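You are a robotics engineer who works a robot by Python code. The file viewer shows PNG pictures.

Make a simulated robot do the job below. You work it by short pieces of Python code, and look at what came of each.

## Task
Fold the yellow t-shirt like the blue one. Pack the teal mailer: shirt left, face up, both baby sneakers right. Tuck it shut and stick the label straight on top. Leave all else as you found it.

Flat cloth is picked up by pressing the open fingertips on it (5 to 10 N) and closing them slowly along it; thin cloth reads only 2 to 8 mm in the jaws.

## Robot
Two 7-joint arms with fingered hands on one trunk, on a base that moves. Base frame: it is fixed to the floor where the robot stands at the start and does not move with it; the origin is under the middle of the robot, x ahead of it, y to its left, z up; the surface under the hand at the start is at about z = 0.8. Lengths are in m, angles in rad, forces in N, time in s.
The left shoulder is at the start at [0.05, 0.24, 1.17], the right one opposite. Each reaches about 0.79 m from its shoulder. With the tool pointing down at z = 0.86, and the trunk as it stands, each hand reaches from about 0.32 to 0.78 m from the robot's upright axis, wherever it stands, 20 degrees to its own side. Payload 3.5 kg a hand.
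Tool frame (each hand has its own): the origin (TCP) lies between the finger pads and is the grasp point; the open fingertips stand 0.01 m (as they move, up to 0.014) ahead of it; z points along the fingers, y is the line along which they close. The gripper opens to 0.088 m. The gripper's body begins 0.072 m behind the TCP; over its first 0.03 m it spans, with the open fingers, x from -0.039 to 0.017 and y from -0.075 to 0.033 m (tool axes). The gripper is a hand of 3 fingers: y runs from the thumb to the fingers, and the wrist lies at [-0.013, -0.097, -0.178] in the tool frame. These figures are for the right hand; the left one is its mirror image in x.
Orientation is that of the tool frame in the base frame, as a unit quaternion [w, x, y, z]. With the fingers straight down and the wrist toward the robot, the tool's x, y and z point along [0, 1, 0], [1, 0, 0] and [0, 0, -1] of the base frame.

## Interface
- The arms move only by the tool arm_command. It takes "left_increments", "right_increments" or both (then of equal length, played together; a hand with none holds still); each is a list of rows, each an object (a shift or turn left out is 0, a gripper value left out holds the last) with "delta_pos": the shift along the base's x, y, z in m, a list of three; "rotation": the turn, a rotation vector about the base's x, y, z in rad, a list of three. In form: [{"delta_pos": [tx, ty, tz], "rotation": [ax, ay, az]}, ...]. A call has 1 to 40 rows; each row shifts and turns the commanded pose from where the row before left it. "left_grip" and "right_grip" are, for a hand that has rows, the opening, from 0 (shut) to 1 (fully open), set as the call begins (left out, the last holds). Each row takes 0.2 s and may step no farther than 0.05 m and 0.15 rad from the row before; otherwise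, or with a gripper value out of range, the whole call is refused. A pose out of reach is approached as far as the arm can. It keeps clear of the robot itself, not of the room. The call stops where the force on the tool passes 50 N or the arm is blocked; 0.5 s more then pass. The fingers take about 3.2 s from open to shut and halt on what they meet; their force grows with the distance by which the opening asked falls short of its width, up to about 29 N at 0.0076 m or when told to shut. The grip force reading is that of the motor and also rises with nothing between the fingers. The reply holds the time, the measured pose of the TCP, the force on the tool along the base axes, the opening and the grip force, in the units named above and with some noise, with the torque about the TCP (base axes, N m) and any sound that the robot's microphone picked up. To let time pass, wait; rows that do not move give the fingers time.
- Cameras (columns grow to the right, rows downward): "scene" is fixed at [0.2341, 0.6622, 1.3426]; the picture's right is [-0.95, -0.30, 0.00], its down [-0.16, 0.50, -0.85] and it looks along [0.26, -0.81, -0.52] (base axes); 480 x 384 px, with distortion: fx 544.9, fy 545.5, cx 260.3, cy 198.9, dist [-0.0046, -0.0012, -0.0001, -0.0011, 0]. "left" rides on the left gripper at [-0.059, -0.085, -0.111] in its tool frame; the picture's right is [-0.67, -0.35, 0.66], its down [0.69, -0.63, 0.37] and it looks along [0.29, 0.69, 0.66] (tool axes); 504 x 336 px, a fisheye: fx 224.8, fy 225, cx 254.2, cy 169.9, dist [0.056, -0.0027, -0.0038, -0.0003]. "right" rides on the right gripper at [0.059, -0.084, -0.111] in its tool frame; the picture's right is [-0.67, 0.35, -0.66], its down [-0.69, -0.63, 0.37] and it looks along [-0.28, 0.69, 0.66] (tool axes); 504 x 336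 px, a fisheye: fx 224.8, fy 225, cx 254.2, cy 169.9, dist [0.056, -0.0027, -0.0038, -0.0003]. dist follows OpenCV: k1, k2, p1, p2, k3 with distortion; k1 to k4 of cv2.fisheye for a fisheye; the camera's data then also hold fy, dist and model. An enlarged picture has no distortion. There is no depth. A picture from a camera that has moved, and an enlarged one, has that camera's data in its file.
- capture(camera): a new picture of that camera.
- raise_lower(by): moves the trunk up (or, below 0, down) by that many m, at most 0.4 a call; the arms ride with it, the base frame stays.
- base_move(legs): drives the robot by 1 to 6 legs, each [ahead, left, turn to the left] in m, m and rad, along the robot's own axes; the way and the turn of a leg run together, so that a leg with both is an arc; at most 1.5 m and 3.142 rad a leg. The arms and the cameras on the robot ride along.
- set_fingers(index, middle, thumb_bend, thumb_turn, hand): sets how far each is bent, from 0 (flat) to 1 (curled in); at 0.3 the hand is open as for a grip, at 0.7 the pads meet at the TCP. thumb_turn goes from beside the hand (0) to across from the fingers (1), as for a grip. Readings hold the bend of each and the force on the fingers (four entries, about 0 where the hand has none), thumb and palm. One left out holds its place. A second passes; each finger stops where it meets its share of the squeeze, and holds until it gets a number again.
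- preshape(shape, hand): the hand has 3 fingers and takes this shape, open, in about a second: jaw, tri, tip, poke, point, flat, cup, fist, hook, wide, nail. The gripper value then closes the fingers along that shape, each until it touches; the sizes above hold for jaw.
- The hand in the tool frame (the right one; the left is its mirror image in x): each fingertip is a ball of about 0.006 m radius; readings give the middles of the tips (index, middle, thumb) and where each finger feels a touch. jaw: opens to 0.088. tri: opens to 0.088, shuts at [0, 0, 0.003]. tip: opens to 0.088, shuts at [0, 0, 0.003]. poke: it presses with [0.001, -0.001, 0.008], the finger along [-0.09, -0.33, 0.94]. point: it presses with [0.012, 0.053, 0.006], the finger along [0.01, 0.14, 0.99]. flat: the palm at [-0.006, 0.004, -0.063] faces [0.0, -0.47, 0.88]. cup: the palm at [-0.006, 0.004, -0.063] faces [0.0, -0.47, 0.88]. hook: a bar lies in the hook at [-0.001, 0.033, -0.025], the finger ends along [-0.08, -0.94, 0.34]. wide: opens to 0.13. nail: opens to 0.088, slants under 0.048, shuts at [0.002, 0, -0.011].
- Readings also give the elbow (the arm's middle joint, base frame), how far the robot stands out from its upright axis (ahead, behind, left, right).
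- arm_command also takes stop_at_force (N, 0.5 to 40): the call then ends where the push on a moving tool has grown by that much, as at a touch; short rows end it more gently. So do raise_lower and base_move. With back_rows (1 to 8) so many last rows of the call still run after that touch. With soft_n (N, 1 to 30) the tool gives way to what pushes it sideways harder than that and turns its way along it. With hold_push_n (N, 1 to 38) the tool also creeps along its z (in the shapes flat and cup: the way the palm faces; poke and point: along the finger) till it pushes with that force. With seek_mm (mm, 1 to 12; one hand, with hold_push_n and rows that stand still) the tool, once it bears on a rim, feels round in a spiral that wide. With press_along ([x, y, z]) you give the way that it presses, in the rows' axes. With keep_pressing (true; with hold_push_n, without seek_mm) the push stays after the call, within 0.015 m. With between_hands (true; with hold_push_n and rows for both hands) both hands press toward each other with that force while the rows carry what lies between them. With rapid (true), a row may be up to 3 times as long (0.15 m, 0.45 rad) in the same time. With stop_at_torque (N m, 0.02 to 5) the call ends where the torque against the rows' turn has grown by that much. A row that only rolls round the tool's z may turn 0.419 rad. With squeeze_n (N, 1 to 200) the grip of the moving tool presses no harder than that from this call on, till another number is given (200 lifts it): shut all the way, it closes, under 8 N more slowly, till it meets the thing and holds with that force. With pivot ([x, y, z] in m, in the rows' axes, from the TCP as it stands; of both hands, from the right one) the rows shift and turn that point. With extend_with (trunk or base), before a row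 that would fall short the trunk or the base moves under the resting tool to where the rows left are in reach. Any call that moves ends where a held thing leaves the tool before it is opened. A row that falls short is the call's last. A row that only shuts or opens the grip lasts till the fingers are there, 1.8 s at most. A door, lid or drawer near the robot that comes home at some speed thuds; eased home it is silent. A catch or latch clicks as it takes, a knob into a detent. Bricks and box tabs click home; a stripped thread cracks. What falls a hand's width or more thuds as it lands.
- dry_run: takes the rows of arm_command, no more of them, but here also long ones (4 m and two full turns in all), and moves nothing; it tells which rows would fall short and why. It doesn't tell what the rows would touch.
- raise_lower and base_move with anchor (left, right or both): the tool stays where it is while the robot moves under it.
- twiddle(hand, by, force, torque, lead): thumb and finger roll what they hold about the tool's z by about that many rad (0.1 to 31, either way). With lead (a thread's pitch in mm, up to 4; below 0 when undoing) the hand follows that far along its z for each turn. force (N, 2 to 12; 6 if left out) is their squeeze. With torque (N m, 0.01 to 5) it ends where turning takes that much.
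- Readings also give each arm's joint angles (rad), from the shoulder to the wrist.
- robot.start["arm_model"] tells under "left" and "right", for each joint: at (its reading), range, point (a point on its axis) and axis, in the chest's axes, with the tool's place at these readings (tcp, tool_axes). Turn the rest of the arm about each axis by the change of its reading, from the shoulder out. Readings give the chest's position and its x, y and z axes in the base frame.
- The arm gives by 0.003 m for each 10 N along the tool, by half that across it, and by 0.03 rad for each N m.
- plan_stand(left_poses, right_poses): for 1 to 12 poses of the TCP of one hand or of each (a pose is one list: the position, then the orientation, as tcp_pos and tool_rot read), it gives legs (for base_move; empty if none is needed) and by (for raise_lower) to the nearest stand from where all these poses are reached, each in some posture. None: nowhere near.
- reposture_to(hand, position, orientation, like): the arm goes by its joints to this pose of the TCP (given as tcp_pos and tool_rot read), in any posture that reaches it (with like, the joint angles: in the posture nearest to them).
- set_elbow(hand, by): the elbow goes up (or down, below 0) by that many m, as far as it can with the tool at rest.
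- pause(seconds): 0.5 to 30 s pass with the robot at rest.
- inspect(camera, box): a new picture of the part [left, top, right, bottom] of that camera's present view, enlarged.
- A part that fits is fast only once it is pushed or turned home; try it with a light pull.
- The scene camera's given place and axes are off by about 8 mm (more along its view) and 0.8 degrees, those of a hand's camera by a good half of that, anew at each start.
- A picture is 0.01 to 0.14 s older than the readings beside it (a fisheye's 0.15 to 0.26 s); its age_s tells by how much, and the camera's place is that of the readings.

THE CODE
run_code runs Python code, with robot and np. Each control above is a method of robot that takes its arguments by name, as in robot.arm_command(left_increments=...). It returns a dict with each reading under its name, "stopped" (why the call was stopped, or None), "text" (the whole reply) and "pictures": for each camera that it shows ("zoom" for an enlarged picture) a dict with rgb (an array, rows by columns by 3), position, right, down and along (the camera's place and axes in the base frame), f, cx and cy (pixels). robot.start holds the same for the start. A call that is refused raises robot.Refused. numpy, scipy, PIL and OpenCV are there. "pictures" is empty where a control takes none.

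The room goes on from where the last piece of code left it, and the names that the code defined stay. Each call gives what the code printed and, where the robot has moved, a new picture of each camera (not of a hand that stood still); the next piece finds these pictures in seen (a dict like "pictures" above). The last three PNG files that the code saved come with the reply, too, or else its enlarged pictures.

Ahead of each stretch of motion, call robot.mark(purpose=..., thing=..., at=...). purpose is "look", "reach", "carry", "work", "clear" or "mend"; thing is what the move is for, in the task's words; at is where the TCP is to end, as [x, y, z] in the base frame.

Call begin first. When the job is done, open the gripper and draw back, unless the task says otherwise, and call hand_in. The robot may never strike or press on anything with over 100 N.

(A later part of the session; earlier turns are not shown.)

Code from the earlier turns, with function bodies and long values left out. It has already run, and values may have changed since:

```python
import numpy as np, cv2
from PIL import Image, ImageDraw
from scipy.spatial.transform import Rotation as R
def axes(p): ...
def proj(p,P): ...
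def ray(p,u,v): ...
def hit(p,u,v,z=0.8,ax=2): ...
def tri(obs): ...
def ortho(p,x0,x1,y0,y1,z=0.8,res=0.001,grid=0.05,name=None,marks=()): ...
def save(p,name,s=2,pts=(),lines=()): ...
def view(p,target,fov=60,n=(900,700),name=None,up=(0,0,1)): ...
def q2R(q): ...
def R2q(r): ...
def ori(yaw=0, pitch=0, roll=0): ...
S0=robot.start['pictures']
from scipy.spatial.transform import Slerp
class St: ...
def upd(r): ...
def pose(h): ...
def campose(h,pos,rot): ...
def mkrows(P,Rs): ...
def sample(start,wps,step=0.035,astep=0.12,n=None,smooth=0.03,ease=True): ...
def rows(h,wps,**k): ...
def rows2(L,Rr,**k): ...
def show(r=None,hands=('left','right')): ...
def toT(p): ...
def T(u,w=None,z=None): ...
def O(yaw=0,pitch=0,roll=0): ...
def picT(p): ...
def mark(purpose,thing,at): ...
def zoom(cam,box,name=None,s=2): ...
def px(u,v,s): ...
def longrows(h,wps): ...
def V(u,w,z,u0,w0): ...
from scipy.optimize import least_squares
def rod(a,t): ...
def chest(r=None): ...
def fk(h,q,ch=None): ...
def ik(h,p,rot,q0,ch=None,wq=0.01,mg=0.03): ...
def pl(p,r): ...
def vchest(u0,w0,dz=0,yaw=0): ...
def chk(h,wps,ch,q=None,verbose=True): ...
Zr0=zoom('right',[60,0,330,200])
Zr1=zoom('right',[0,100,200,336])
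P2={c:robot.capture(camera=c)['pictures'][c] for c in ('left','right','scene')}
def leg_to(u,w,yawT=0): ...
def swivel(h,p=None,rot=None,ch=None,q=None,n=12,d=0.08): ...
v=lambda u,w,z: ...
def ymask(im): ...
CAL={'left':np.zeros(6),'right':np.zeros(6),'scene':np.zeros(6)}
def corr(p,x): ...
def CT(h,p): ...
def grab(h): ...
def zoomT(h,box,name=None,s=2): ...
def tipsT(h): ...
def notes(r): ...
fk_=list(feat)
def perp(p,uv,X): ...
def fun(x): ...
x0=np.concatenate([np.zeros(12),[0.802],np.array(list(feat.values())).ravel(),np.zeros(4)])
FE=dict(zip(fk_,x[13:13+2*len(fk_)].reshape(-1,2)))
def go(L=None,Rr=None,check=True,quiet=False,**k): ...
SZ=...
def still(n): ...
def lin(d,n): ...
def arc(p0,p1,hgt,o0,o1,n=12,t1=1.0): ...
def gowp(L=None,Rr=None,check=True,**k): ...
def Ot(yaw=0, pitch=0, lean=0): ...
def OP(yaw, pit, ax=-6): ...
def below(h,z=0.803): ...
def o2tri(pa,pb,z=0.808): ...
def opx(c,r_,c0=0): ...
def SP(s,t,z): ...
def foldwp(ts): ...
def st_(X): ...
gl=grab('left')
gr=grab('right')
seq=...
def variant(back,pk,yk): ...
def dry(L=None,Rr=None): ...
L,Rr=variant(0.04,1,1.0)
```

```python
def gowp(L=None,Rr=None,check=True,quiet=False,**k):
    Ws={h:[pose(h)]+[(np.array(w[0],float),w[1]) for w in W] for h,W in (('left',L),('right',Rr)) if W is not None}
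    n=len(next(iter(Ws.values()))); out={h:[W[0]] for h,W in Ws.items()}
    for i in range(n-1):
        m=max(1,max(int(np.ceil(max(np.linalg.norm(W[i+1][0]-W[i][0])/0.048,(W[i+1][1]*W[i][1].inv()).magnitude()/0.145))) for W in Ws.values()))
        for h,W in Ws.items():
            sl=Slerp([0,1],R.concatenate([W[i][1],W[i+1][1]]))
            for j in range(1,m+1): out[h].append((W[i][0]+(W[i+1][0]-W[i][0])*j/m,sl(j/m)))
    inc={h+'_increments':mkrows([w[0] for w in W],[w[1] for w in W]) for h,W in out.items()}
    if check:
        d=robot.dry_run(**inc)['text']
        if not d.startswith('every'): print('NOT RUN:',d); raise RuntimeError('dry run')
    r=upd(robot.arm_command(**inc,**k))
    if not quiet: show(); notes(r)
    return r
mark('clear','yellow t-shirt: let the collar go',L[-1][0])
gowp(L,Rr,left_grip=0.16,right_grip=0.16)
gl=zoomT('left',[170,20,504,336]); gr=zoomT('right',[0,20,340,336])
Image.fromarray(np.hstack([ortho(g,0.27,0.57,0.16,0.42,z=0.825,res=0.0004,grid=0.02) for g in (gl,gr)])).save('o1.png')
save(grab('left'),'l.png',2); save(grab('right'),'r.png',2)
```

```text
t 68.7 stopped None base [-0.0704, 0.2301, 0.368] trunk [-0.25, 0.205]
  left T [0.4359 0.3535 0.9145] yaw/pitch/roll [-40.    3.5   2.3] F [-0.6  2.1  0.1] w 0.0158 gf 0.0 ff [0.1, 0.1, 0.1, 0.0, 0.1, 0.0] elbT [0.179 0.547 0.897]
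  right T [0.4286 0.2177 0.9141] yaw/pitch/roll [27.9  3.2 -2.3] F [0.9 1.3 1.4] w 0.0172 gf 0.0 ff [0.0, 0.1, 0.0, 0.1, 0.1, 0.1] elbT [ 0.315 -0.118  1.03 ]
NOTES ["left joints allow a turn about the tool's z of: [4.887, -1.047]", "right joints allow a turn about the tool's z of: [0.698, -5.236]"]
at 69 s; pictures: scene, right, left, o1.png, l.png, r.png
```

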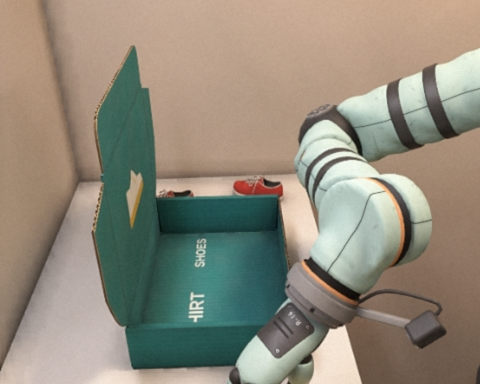

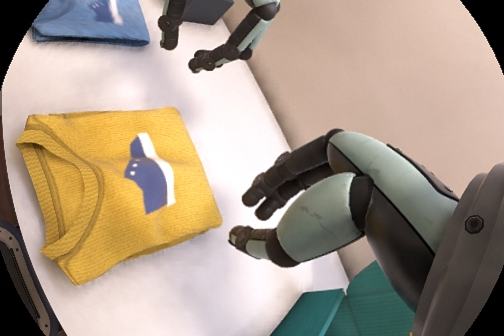

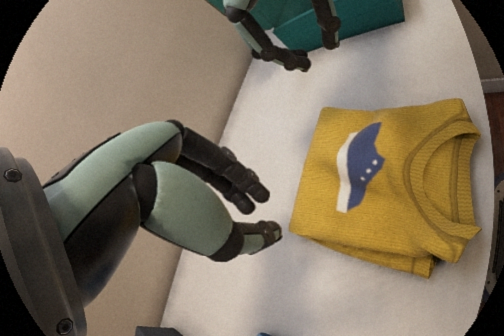

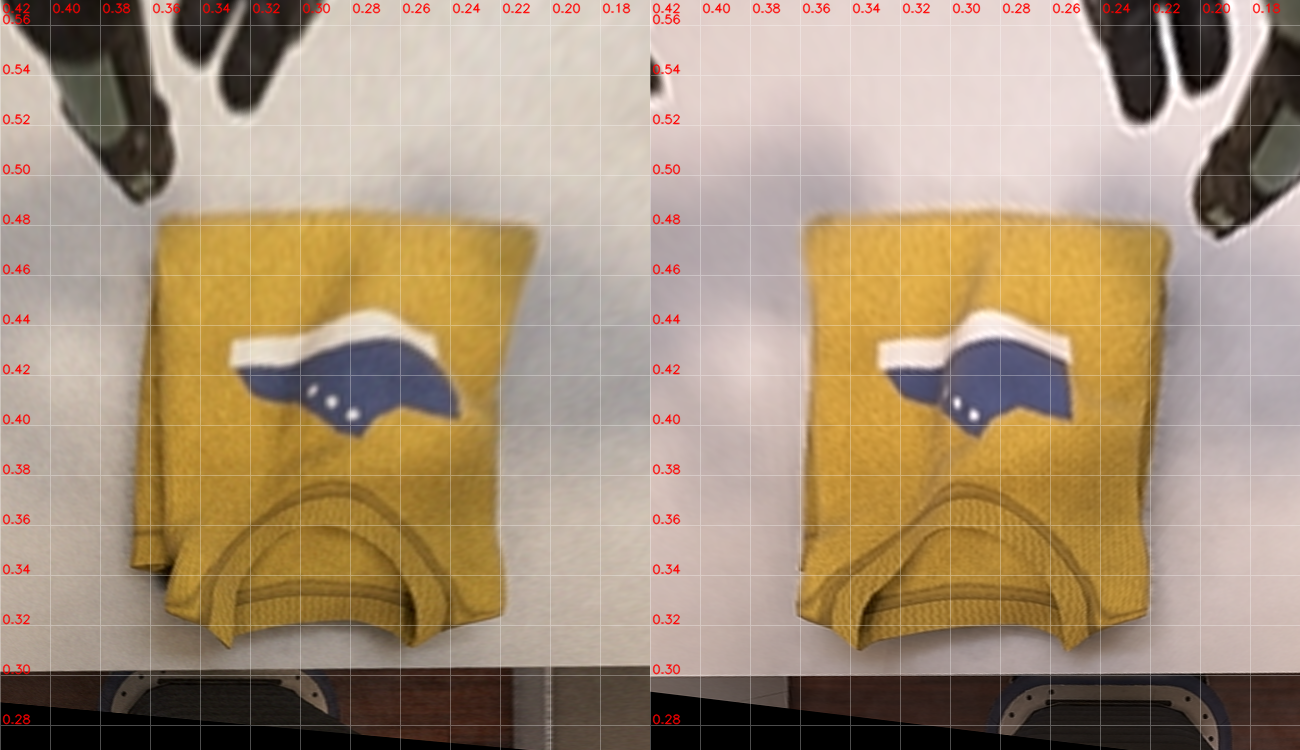

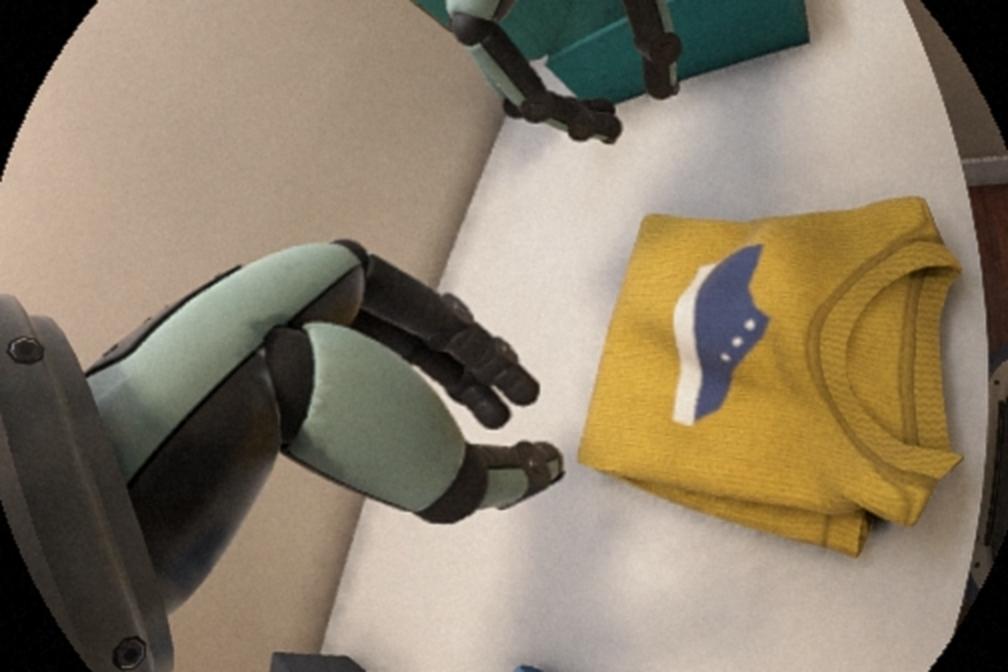

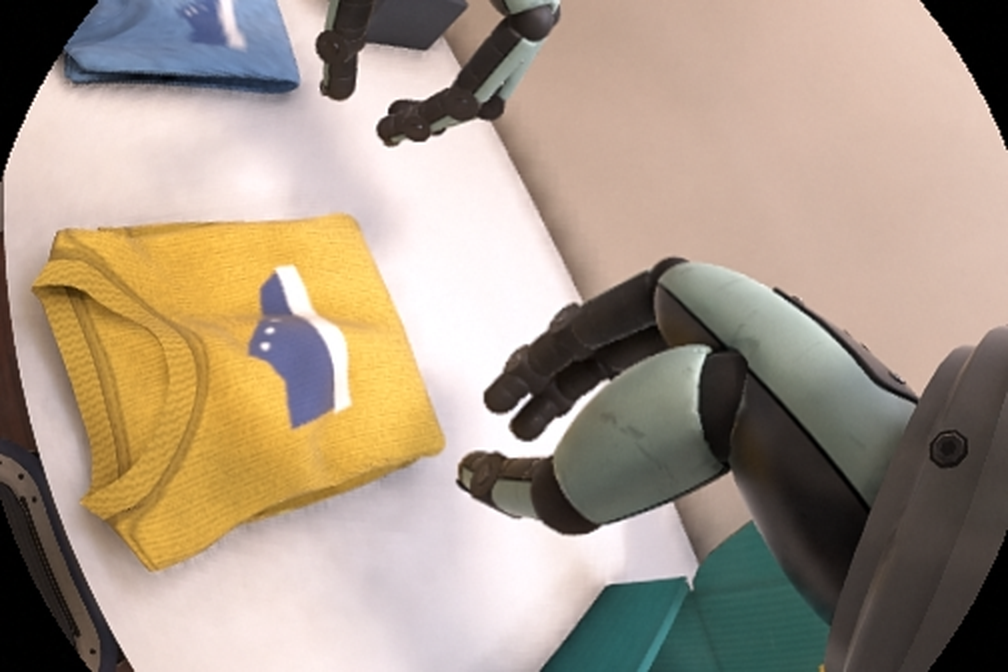

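```python
def opx2(c,r_,c0=0): return (0.57-r_*0.0004,0.42-(c-c0)*0.0004)
for n,a,b in [('dot',(353,414),(974,415)),('dot2',(331,402),(957,403)),('soleL',(232,341),(879,343)),('soleR',(436,335),(1070,339)),('heel',(460,418),(1073,419)),('top',(360,437),(979,438)),('collarL',(229,647),(859,649)),('collarR',(413,646),(1070,649)),('shL',(167,612),(798,614)),('shR',(504,611),(1148,612)),('spineL',(161,218),(806,222)),('spineR',(537,229),(1169,232))]:
    X,e=tri([(gl,*proj(gl,[*opx2(*a),0.825])),(gr,*proj(gr,[*opx2(*b,650),0.825]))]); print(n,np.round(X,4),np.round(e,4))
zl=zoomT('left',[190,0,430,110],'z1.png'); zs=zoom('scene',[80,170,320,384],'z2.png'); zr=zoomT('right',[250,250,440,336],'z3.png')
```

```text
dot [0.3978 0.2859 0.8406] [0.0006 0.0006]
dot2 [0.4032 0.293  0.8382] [0.0005 0.0005]
soleL [0.4322 0.3276 0.8268] [0.0004 0.0004]
soleR [0.4303 0.2513 0.8336] [0.0009 0.0009]
heel [0.3948 0.2492 0.8442] [0.0006 0.0006]
top [0.389  0.2838 0.8416] [0.0006 0.0006]
collarL [0.3117 0.3304 0.836 ] [0.0007 0.0007]
collarR [0.3106 0.2523 0.8207] [0.0005 0.0005]
shL [0.3249 0.3537 0.8356] [0.0007 0.0007]
shR [0.3254 0.221  0.8284] [0.0003 0.0003]
spineL [0.4793 0.3557 0.8283] [0.0007 0.0007]
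spineR [0.4703 0.2135 0.8344] [0.0006 0.0006]
at 69 s; pictures: z1.png, z2.png, z3.png
```

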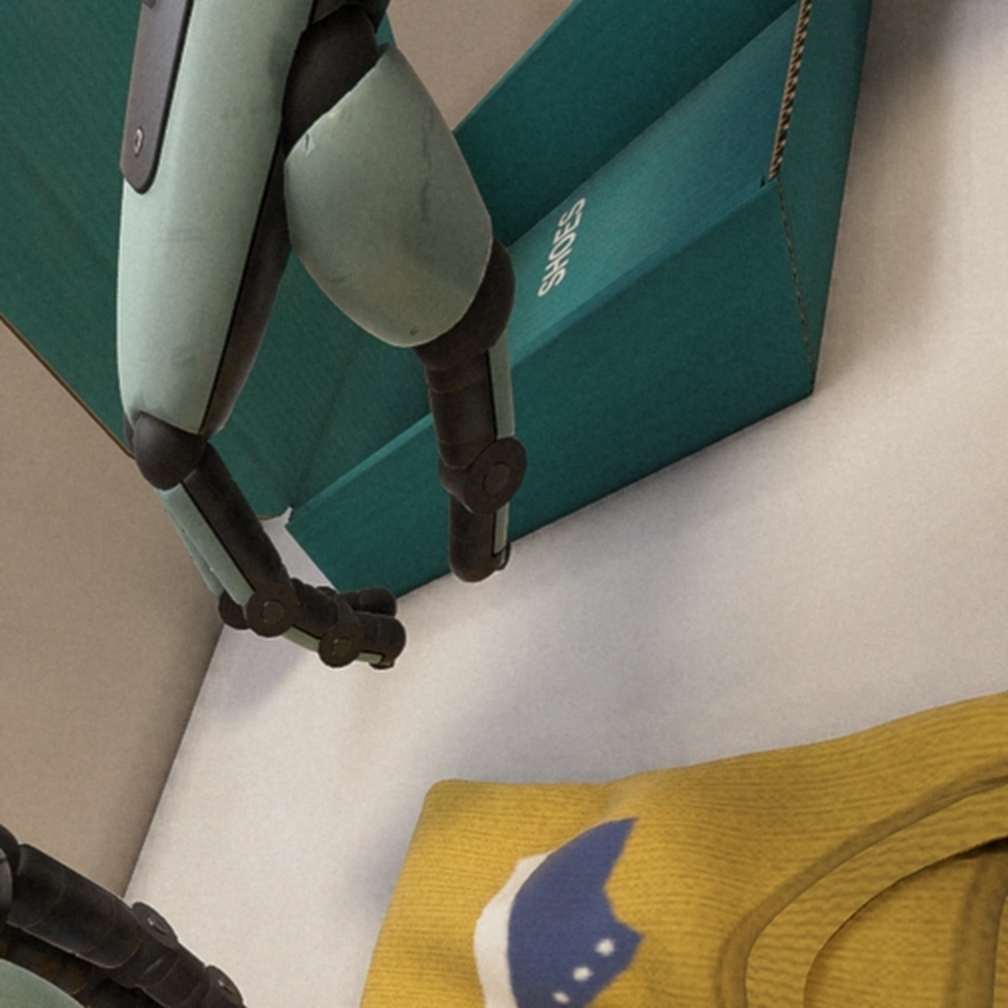

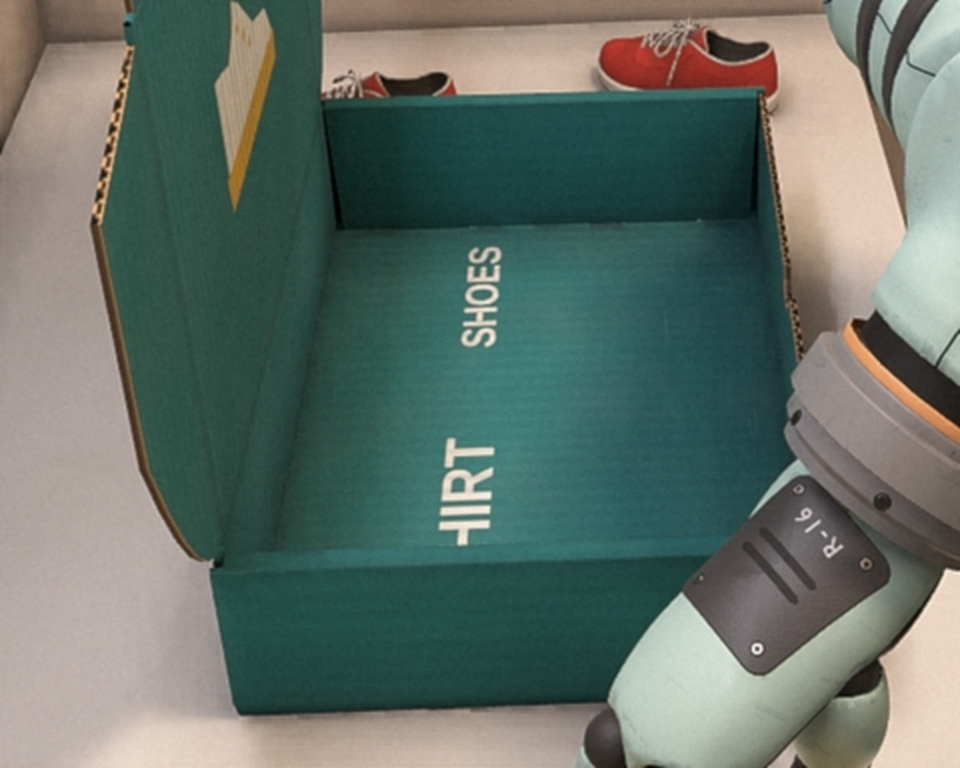

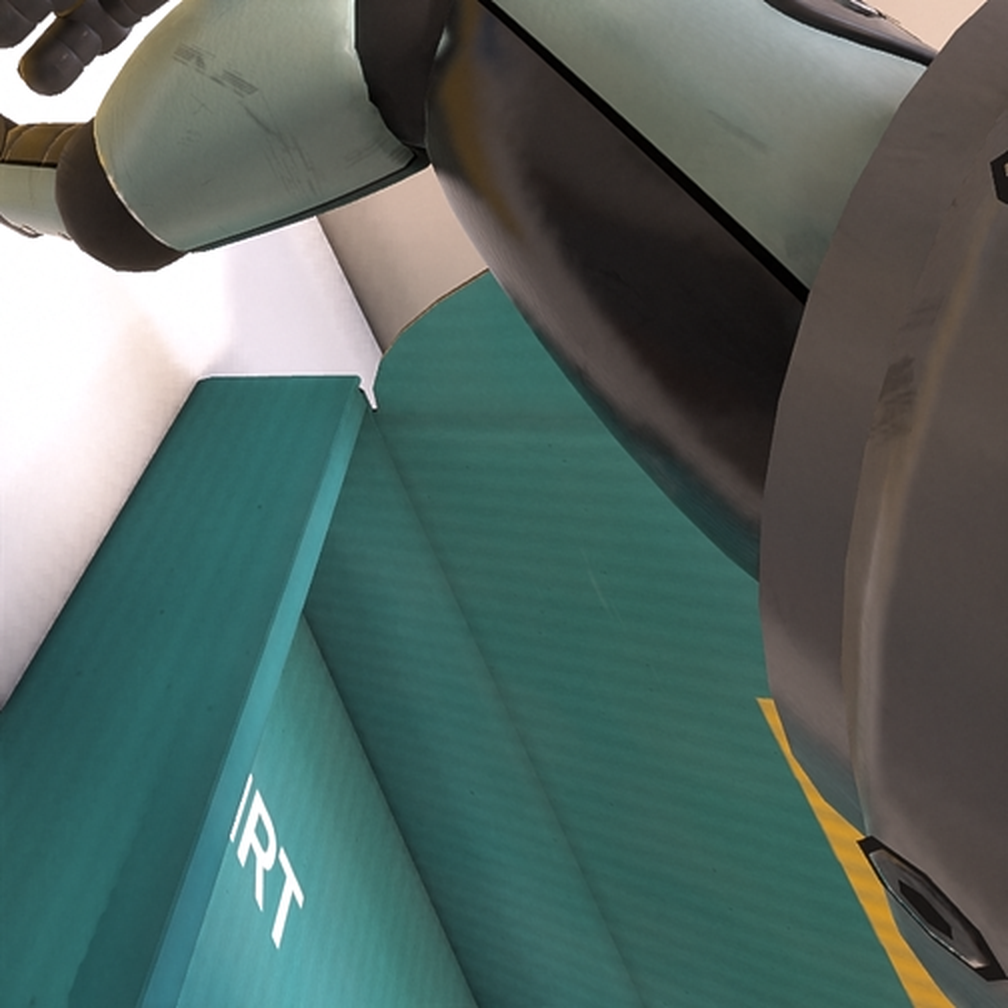

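```python
p2l,p2r=CT('left',P2['left']),CT('right',P2['right']); s0l,s0r=CT('left',S0['left']),CT('right',S0['right']); zr1=CT('right',Zr1); zr0=CT('right',Zr0)
save(p2l,'a.png',3); save(p2r,'b.png',3); save(SZ['box'],'c.png',3)
```

```text
at 69 s; pictures: a.png, b.png, c.png
```

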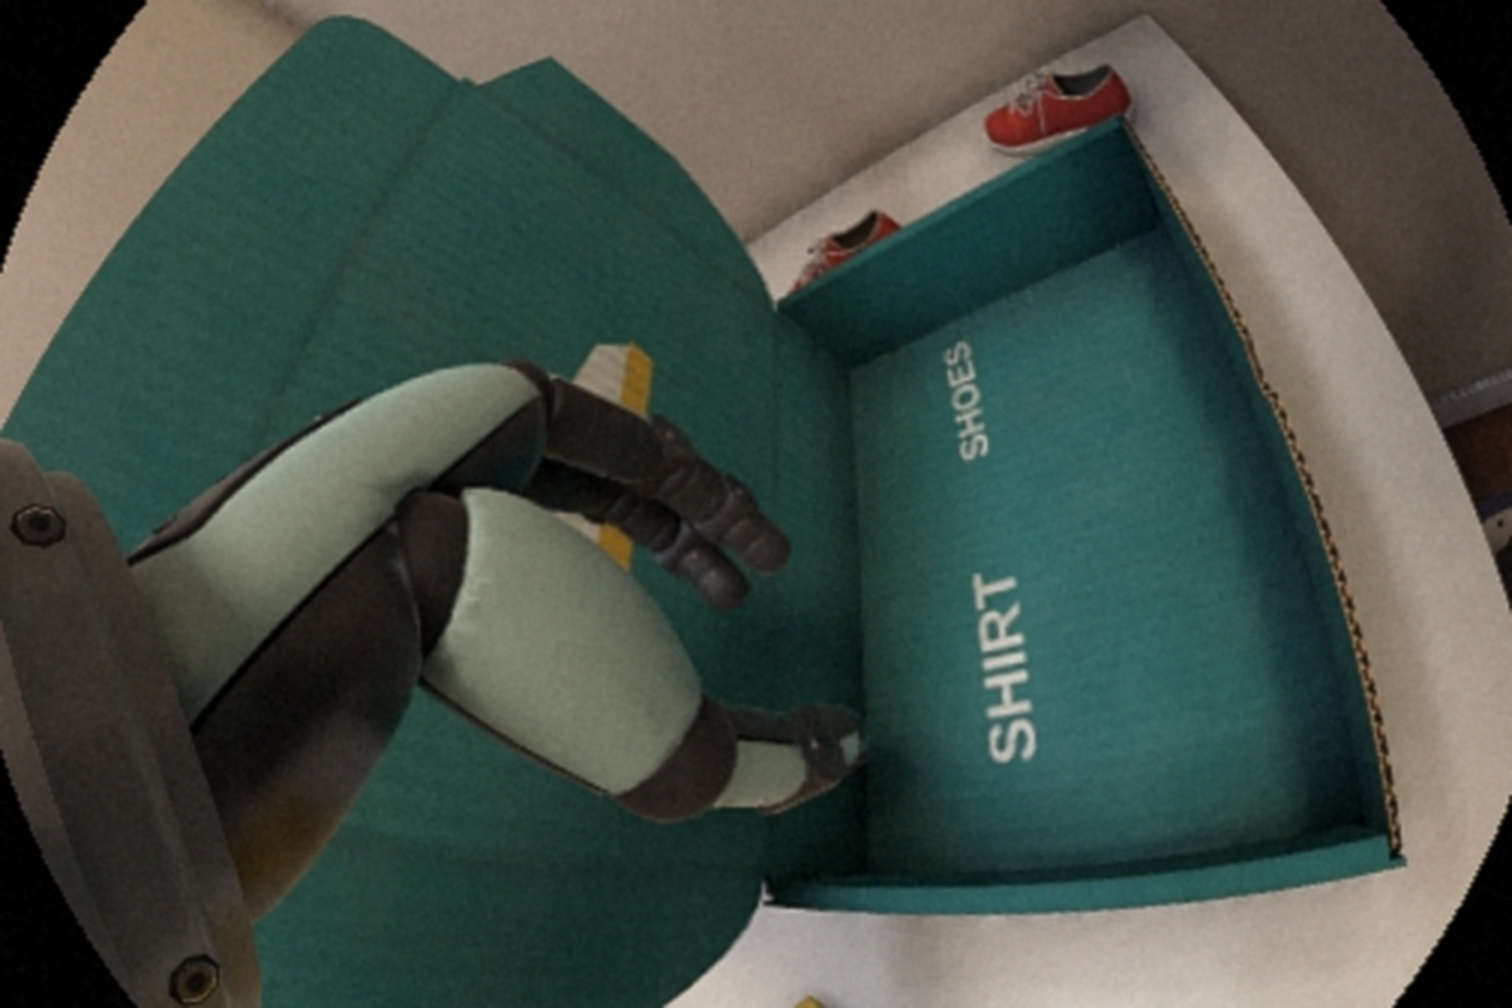

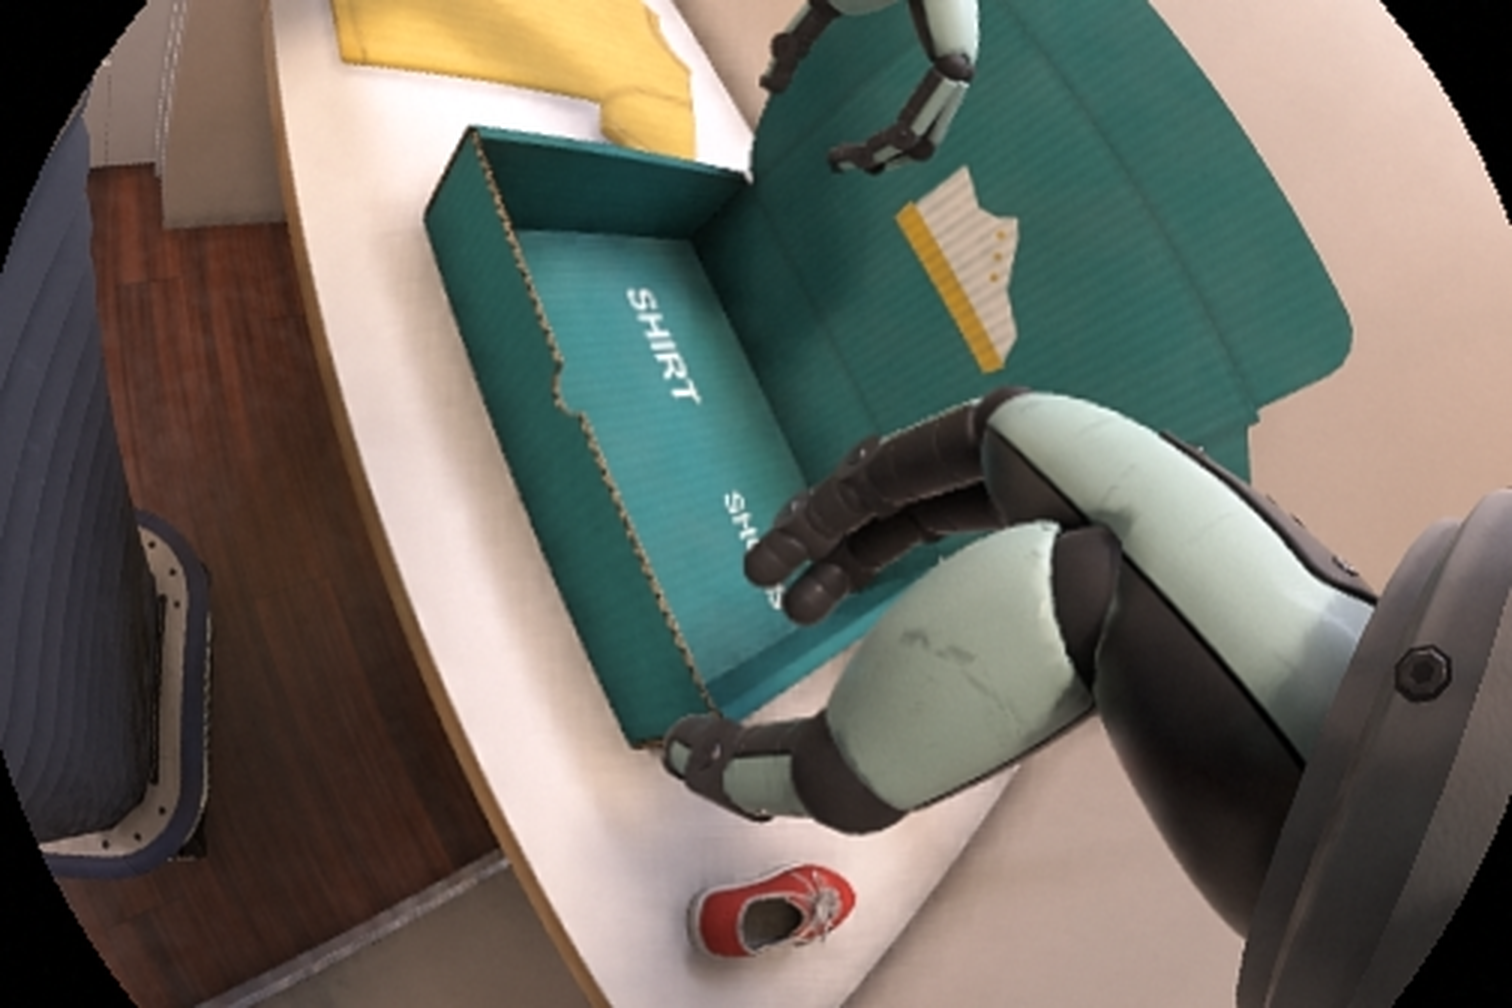

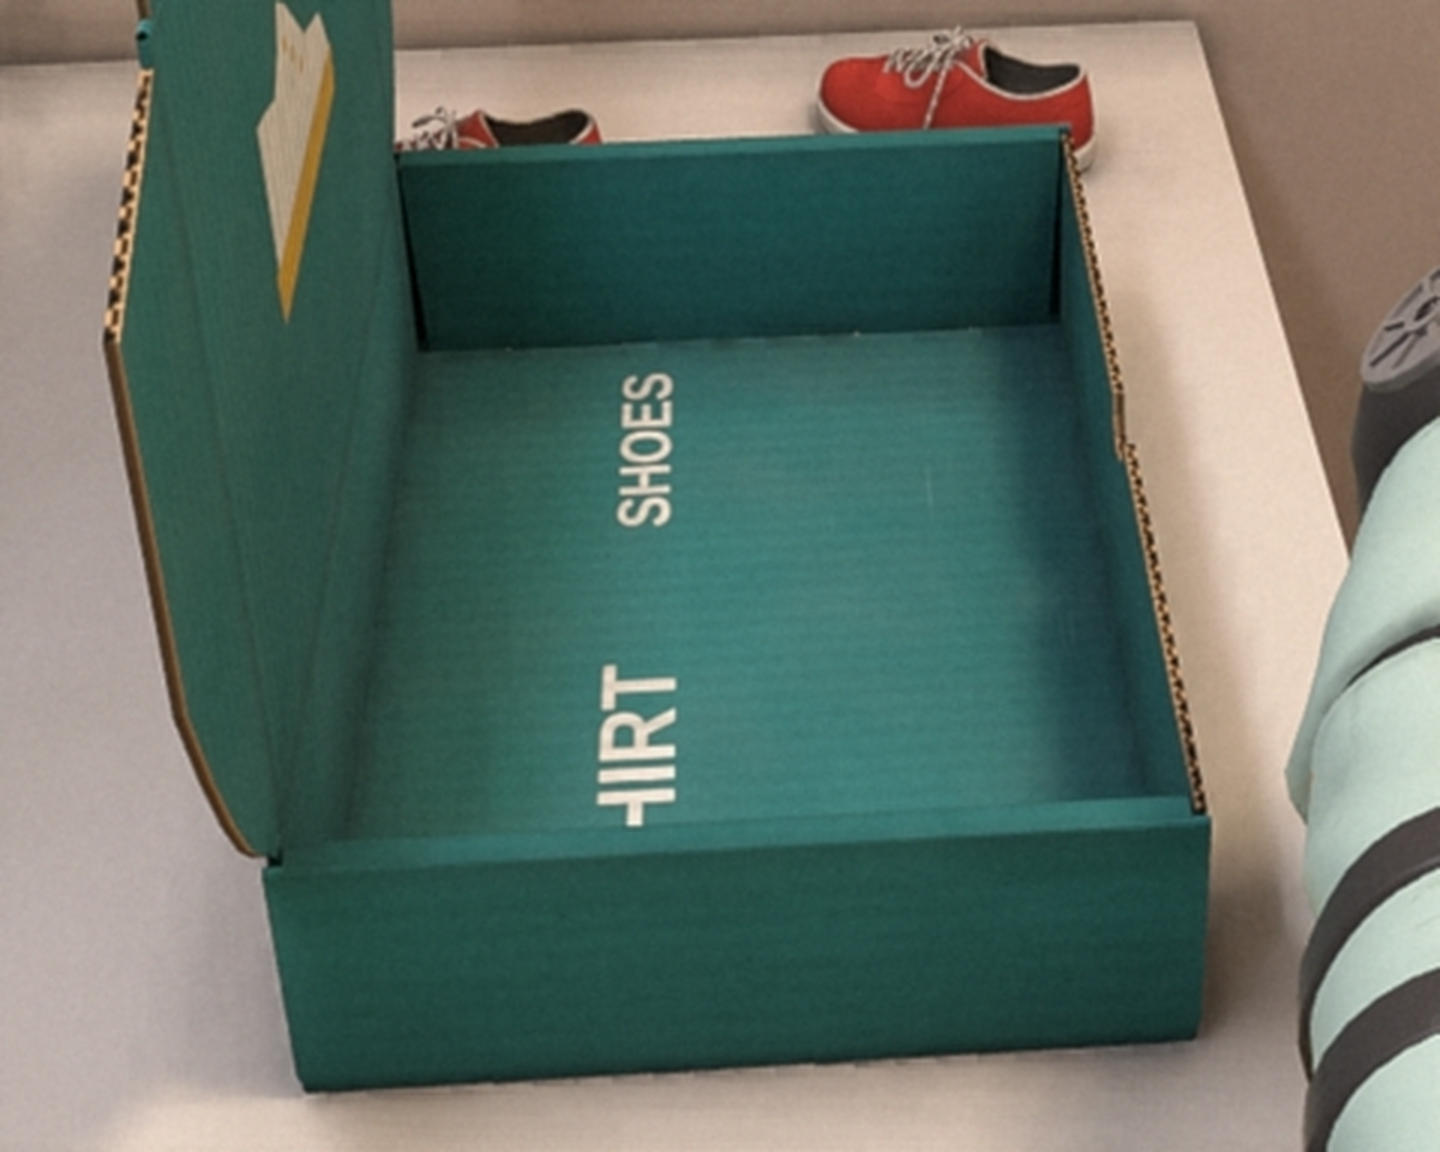

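```python
raw=dict(p2l=('left',picT(P2['left']),3),p2r=('right',picT(P2['right']),3),sc=('scene',picT(SZ['box']),3),s0l=('left',picT(S0['left']),3),s0r=('right',picT(S0['right']),3),s0s=('scene',picT(S0['scene']),2))
PT=dict(
 FLtop=dict(p2l=(1406,861),p2r=(471,127),sc=(1210,817),s0l=(1366,680)),
 FLbot=dict(p2r=(424,218),sc=(1197,1039),s0l=(1343,709)),
 FRtop=dict(p2l=(1123,113),sc=(1069,124),s0r=(361,1000)),
 BLtop=dict(p2l=(765,903),sc=(263,869),s0l=(811,431)),
 BRtop=dict(p2l=(779,302),sc=(397,150),s0r=(490,494)),
 inBR=dict(p2l=(851,368),sc=(420,351),s0l=(1124,64),s0r=(424,541)),
 inFR=dict(p2l=(1158,228),sc=(1060,323),s0r=(320,950)),
 inBL=dict(p2l=(866,868),p2r=(692,240)),
 Tbar=dict(p2l=(973,573),p2r=(699,401),sc=(603,665),s0l=(1141,272),s0r=(94,519)),
 heelb=dict(p2r=(896,215),sc=(287,323),s0l=(815,108)),
 heelt=dict(p2r=(966,167),sc=(257,131)),
 toeb=dict(p2l=(652,361),p2r=(987,373),sc=(333,72),s0r=(317,279)),
 Rfo=dict(p2l=(552,58),s0r=(860,342),s0s=(296,178)),
 Rfi=dict(p2l=(478,85),s0r=(762,168),p2r=(1249,427)),
 Rnotch=dict(p2l=(468,78),s0r=(777,148),p2r=(1259,419)),
 Lfo=dict(sc=(108,336),s0l=(333,311)),
 Lfi=dict(sc=(146,70),s0l=(378,90)),
 tabFR=dict(p2l=(1146,14),sc=(1195,21)),
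)
names=list(PT)
X0_=np.array([tri([(corr(raw[v][1],CAL[raw[v][0]]),*px(*uv,raw[v][2])) for v,uv in PT[n].items()])[0] for n in names])
nf=len(x0)
def fun2(y):
    x=y[:nf]; cal={'left':x[:6],'right':x[6:12],'scene':y[nf:nf+6]}; Xs=y[nf+6:].reshape(-1,3)
    out=list(fun(x))+[(x[12]-0.803)/0.001]
    cams={v:corr(p,cal[h]) for v,(h,p,s) in raw.items()}
    for n,X in zip(names,Xs):
        for v,uv in PT[n].items(): out+=list(perp(cams[v],px(*uv,raw[v][2]),X)/0.001)
    out+=list(cal['scene'][:3]/0.007)+list(cal['scene'][3:]/0.01)
    return np.array(out)
y0=np.concatenate([CAL['left'],CAL['right'],[0.803],np.array([FE[k] for k in fk_]).ravel(),np.zeros(4),np.zeros(6),X0_.ravel()])
s=least_squares(fun2,y0,x_scale=0.003,loss='soft_l1',max_nfev=25); y=s.x
print('rms',np.sqrt(np.mean(s.fun**2)),np.round(y[:6],4),np.round(y[6:12],4),y[12],np.round(y[nf:nf+6],4))
CAL['left'],CAL['right'],CAL['scene']=y[:6],y[6:12],y[nf:nf+6]
BX=dict(zip(names,y[nf+6:].reshape(-1,3)))
for n in names: print(n,np.round(BX[n],4),{v:round(float(np.linalg.norm(perp(corr(raw[v][1],CAL[raw[v][0]]),px(*uv,raw[v][2]),BX[n])))*1e3,1) for v,uv in PT[n].items()})
```

```text
rms 0.587817211718352 [ 0.0004  0.0001  0.0086  0.0006 -0.0076 -0.004 ] [-0.0012 -0.003   0.0044  0.0001  0.0029 -0.0055] 0.8026481049109082 [0.0038 0.002  0.0095 0.0041 0.0042 0.0066]
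FLtop [0.369  0.0467 0.8704] {'p2l': 0.9, 'p2r': 1.4, 'sc': 0.3, 's0l': 0.9}
FLbot [0.3701 0.0465 0.8015] {'p2r': 0.5, 'sc': 0.6, 's0l': 0.3}
FRtop [ 0.372  -0.2513  0.8711] {'p2l': 0.7, 'sc': 0.5, 's0r': 0.2}
BLtop [0.5746 0.0487 0.8708] {'p2l': 0.6, 'sc': 0.1, 's0l': 0.6}
BRtop [ 0.5755 -0.2495  0.8714] {'p2l': 1.2, 'sc': 0.4, 's0r': 1.7}
inBR [ 0.5735 -0.2387  0.806 ] {'p2l': 3.3, 'sc': 0.4, 's0l': 1.5, 's0r': 0.3}
inFR [ 0.3758 -0.2441  0.8026] {'p2l': 2.5, 'sc': 0.8, 's0r': 0.4}
inBL [0.5697 0.0365 0.808 ] {'p2l': 0.5, 'p2r': 0.5}
Tbar [ 0.5117 -0.0899  0.8045] {'p2l': 1.8, 'p2r': 1.9, 'sc': 0.1, 's0l': 0.7, 's0r': 1.8}
heelb [ 0.5723 -0.0466  0.9483] {'p2r': 0.4, 'sc': 0.4, 's0l': 0.4}
heelt [ 0.5733 -0.048   0.9986] {'p2r': 0.4, 'sc': 0.4}
toeb [ 0.5737 -0.1539  0.9508] {'p2l': 1.5, 'p2r': 0.5, 'sc': 2.0, 's0r': 1.0}
Rfo [ 0.5752 -0.2952  1.0416] {'p2l': 0.4, 's0r': 0.8, 's0s': 0.4}
Rfi [ 0.5752 -0.2385  1.0642] {'p2l': 0.4, 's0r': 0.1, 'p2r': 0.6}
Rnotch [ 0.5746 -0.2372  1.0703] {'p2l': 1.2, 's0r': 0.3, 'p2r': 0.6}
Lfo [0.5732 0.0957 1.0423] {'sc': 0.3, 's0l': 0.3}
Lfi [0.5733 0.0391 1.0633] {'sc': 0.1, 's0l': 0.1}
tabFR [ 0.3049 -0.4535  0.7938] {'p2l': 0.1, 'sc': 0.1}
at 69 s; pictures: none, as the robot has not moved
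```

```python
p2l,p2r=CT('left',P2['left']),CT('right',P2['right']); s0l,s0r=CT('left',S0['left']),CT('right',S0['right']); zr1=CT('right',Zr1)
for uv in [(200,1000),(497,853)]: print('skirting foot',hit(p2r,*px(*uv,3),0.0))
for uv in [(170,500),(222,357)]: print('skirting foot',hit(zr1,*uv,0.0))
for uv in [(1447,425),(1510,405)]: print('skirting foot',hit(p2l,*px(*uv,3),0.0))
for uv in [(170,228),(285,222)]: print('left wall foot',hit(p2r,*px(*uv,3),0.0))
zs_=CT('scene',zs)
now={n:hit(zs_,*px(*uv,2),z) for n,uv,z in [('BLtop',(211,568),0.871),('BLbot',(236,713),0.8015),('FRtop',(764,89),0.871),('BRtop',(323,96),0.871)]}
print({k:np.round(v,4) for k,v in now.items()})
print('FL',hit(CT('left',zl) if False else zl,*px(812,395,2),0.8015),hit(zl,*px(778,178,2),0.871),hit(zl,*px(286,527,2),0.871))
```

```text
skirting foot [ 0.02747809 -0.42893651  0.        ]
skirting foot [ 0.52704453 -0.43451867  0.        ]
skirting foot [-0.24637843 -0.43754991  0.        ]
skirting foot [-0.00169914 -0.42912765  0.        ]
skirting foot [ 0.0104969  -0.43895838  0.        ]
skirting foot [-0.1046091 -0.4334143  0.       ]
left wall foot [0.30003503 0.75756374 0.        ]
left wall foot [0.52373578 0.75724118 0.        ]
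{'BLtop': array([0.5825, 0.0482, 0.871 ]), 'BLbot': array([0.583 , 0.0477, 0.8015]), 'FRtop': array([ 0.3723, -0.2443,  0.871 ]), 'BRtop': array([ 0.5752, -0.2523,  0.871 ])}
FL [0.37649373 0.05285288 0.8015    ] [0.37575389 0.05305613 0.871     ] [0.57851105 0.05240891 0.871     ]
at 69 s; pictures: none, as the robot has not moved
```

```python
gL=np.array([0.471,0.333]); gR=np.array([0.468,0.235])
oL,oR=O(-16,-4),O(31,-4)
Lw=[(T(*gL,0.85),oL),(T(*gL,0.813),oL),(T(0.455,0.32,0.87),O(-16,0)),(T(0.45,0.255,1.0),O(-16,10))]
Rw=[(T(*gR,0.85),oR),(T(*gR,0.813),oR),(T(0.452,0.222,0.87),O(31,0)),(T(0.447,0.157,1.0),O(31,10))]
print(dry(Lw,Rw))
mark('reach','folded yellow t-shirt, its spine',T(*gL,0.815))
go([(T(0.466,0.336,0.875),O(-21,-3)),(T(*gL,0.845),oL)],[(T(0.463,0.232,0.875),O(30,-3)),(T(*gR,0.845),oR)],left_grip=0.35,right_grip=0.39)
gl=zoomT('left',[200,60,460,320]); gr=zoomT('right',[50,60,310,320])
print(tipsT('left'),tipsT('right'))
Image.fromarray(np.hstack([ortho(g,0.36,0.54,0.17,0.41,z=0.82,res=0.0004,grid=0.02,marks=np.vstack([tipsT('left'),tipsT('right')])) for g in (gl,gr)])).save('o1.png')
```

```text
every row is in reach
t 70.7 stopped None base [-0.0704, 0.2301, 0.368] trunk [-0.25, 0.205]
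  left T [0.4708 0.3333 0.8456] yaw/pitch/roll [-16.1  -4.2   0.2] F [0.3 1.2 0.9] w 0.0314 gf 0.0 ff [0.0, 0.0, 0.0, 0.1, 0.0, 0.1] elbT [0.192 0.525 0.897]
  right T [0.4685 0.2348 0.8448] yaw/pitch/roll [30.8 -3.9 -0. ] F [ 0.1 -0.1  0.4] w 0.0351 gf 0.0 ff [0.0, 0.0, 0.1, 0.0, 0.0, 0.1] elbT [ 0.316 -0.093  1.014]
NOTES ["left joints allow a turn about the tool's z of: [4.189, -0.698]", "right joints allow a turn about the tool's z of: [0.698, -3.84]"]
[[0.48924729 0.3235171  0.84107486]
 [0.4946357  0.33611708 0.84069328]
 [0.44906339 0.33950195 0.846162  ]] [[0.48509054 0.25042285 0.84068275]
 [0.49253793 0.23926191 0.84043799]
 [0.44778993 0.22249439 0.84462805]]
at 71 s; pictures: scene, right, left, o1.png
```

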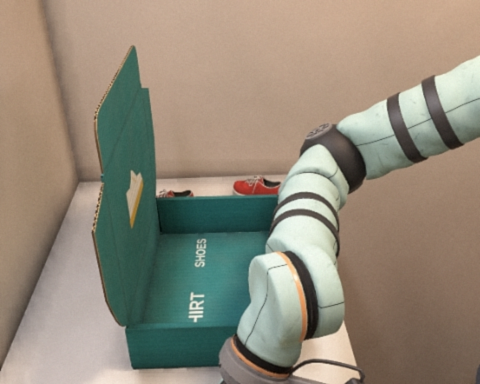

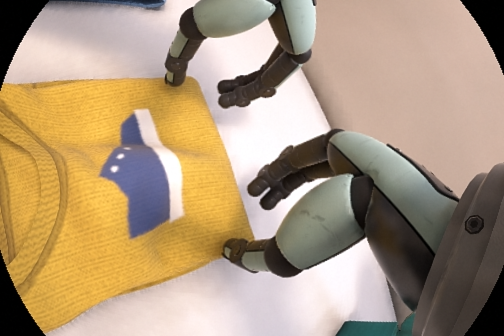

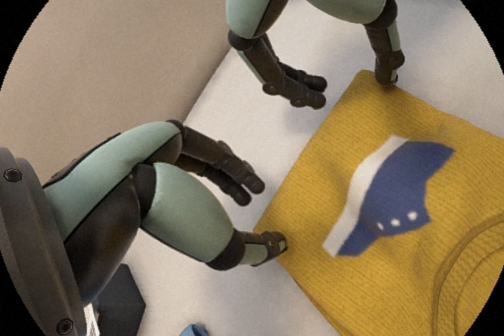

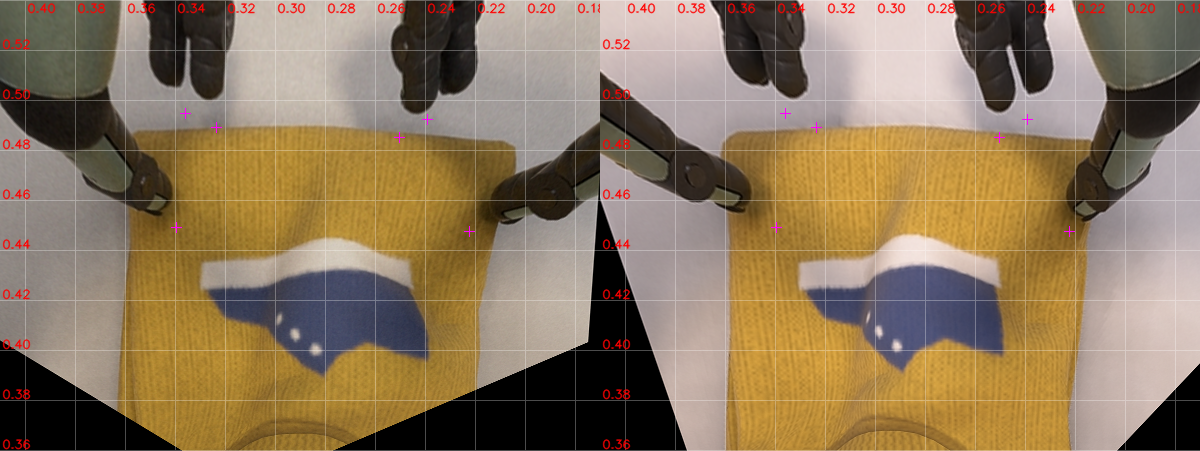

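```python
gL=np.array([0.473,0.336]); gR=np.array([0.471,0.239])
mark('work','folded yellow t-shirt: grip its spine',T(*gL,0.813))
a=rows('left',[(T(*gL,0.832),oL),(T(*gL,0.816),oL)],n=4,smooth=0.001)+still(5)
b=rows('right',[(T(*gR,0.832),oR),(T(*gR,0.816),oR)],n=4,smooth=0.001)+still(5)
r=upd(robot.arm_command(left_increments=a,right_increments=b,hold_push_n=7)); show()
if min(r['left_force'][2],r['right_force'][2])<5:
    r=upd(robot.arm_command(left_increments=still(3),right_increments=still(3),hold_push_n=7)); show()
print(tipsT('left'),tipsT('right'))
a=zoomT('left',[200,60,440,300],'z0.png')
if min(r['left_force'][2],r['right_force'][2])>4.5:
    r=upd(robot.arm_command(left_increments=lin([-0.011,0.003,0],6)+still(4),right_increments=lin([-0.011,-0.005,0],6)+still(4),left_grip=0,right_grip=0,hold_push_n=6)); show(); notes(r)
    a=zoomT('left',[200,60,440,300],'z1.png'); b=zoomT('right',[90,50,330,290],'z2.png')
```

```text
t 73.0 stopped None base [-0.0704, 0.2301, 0.368] trunk [-0.25, 0.205]
  left T [0.4728 0.335  0.8141] yaw/pitch/roll [-16.1  -3.9  -0.2] F [1.4 0.4 5.7] w 0.0314 gf 0.2 ff [0.0, 0.0, 0.0, 0.1, 0.1, 0.0] elbT [0.182 0.535 0.895]
  right T [0.4707 0.2395 0.8137] yaw/pitch/roll [30.9 -4.1  0. ] F [-0.8 -1.4  7.5] w 0.0335 gf 0.2 ff [0.0, 0.0, 0.0, 0.0, 0.1, 0.0] elbT [ 0.309 -0.085  1.   ]
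[[0.49120973 0.32520622 0.8097107 ]
 [0.49659701 0.33780433 0.8092581 ]
 [0.45100486 0.34121821 0.81454025]] [[0.48727095 0.25516901 0.80948835]
 [0.49474544 0.24402647 0.80923158]
 [0.45009343 0.22717535 0.81282853]]
t 76.2 stopped None base [-0.0705, 0.2301, 0.368] trunk [-0.25, 0.205]
  left T [0.4612 0.3374 0.8156] yaw/pitch/roll [-16.1  -3.7  -0.3] F [ 0.2 -1.1  6.8] w 0.0 gf 28.9 ff [0.0, 0.0, 0.0, 0.1, 0.0, 0.0] elbT [0.172 0.538 0.892]
  right T [0.4592 0.235  0.8148] yaw/pitch/roll [30.9 -3.8 -0.1] F [-0.1  1.2  4.3] w 0.0 gf 28.7 ff [0.0, 0.0, 0.0, 0.1, 0.0, 0.1] elbT [ 0.304 -0.093  0.997]
NOTES ["left joints allow a turn about the tool's z of: [4.189, -0.698]", "right joints allow a turn about the tool's z of: [0.873, -3.84]"]
at 77 s; pictures: scene, right, left, z0.png, z1.png, z2.png
```

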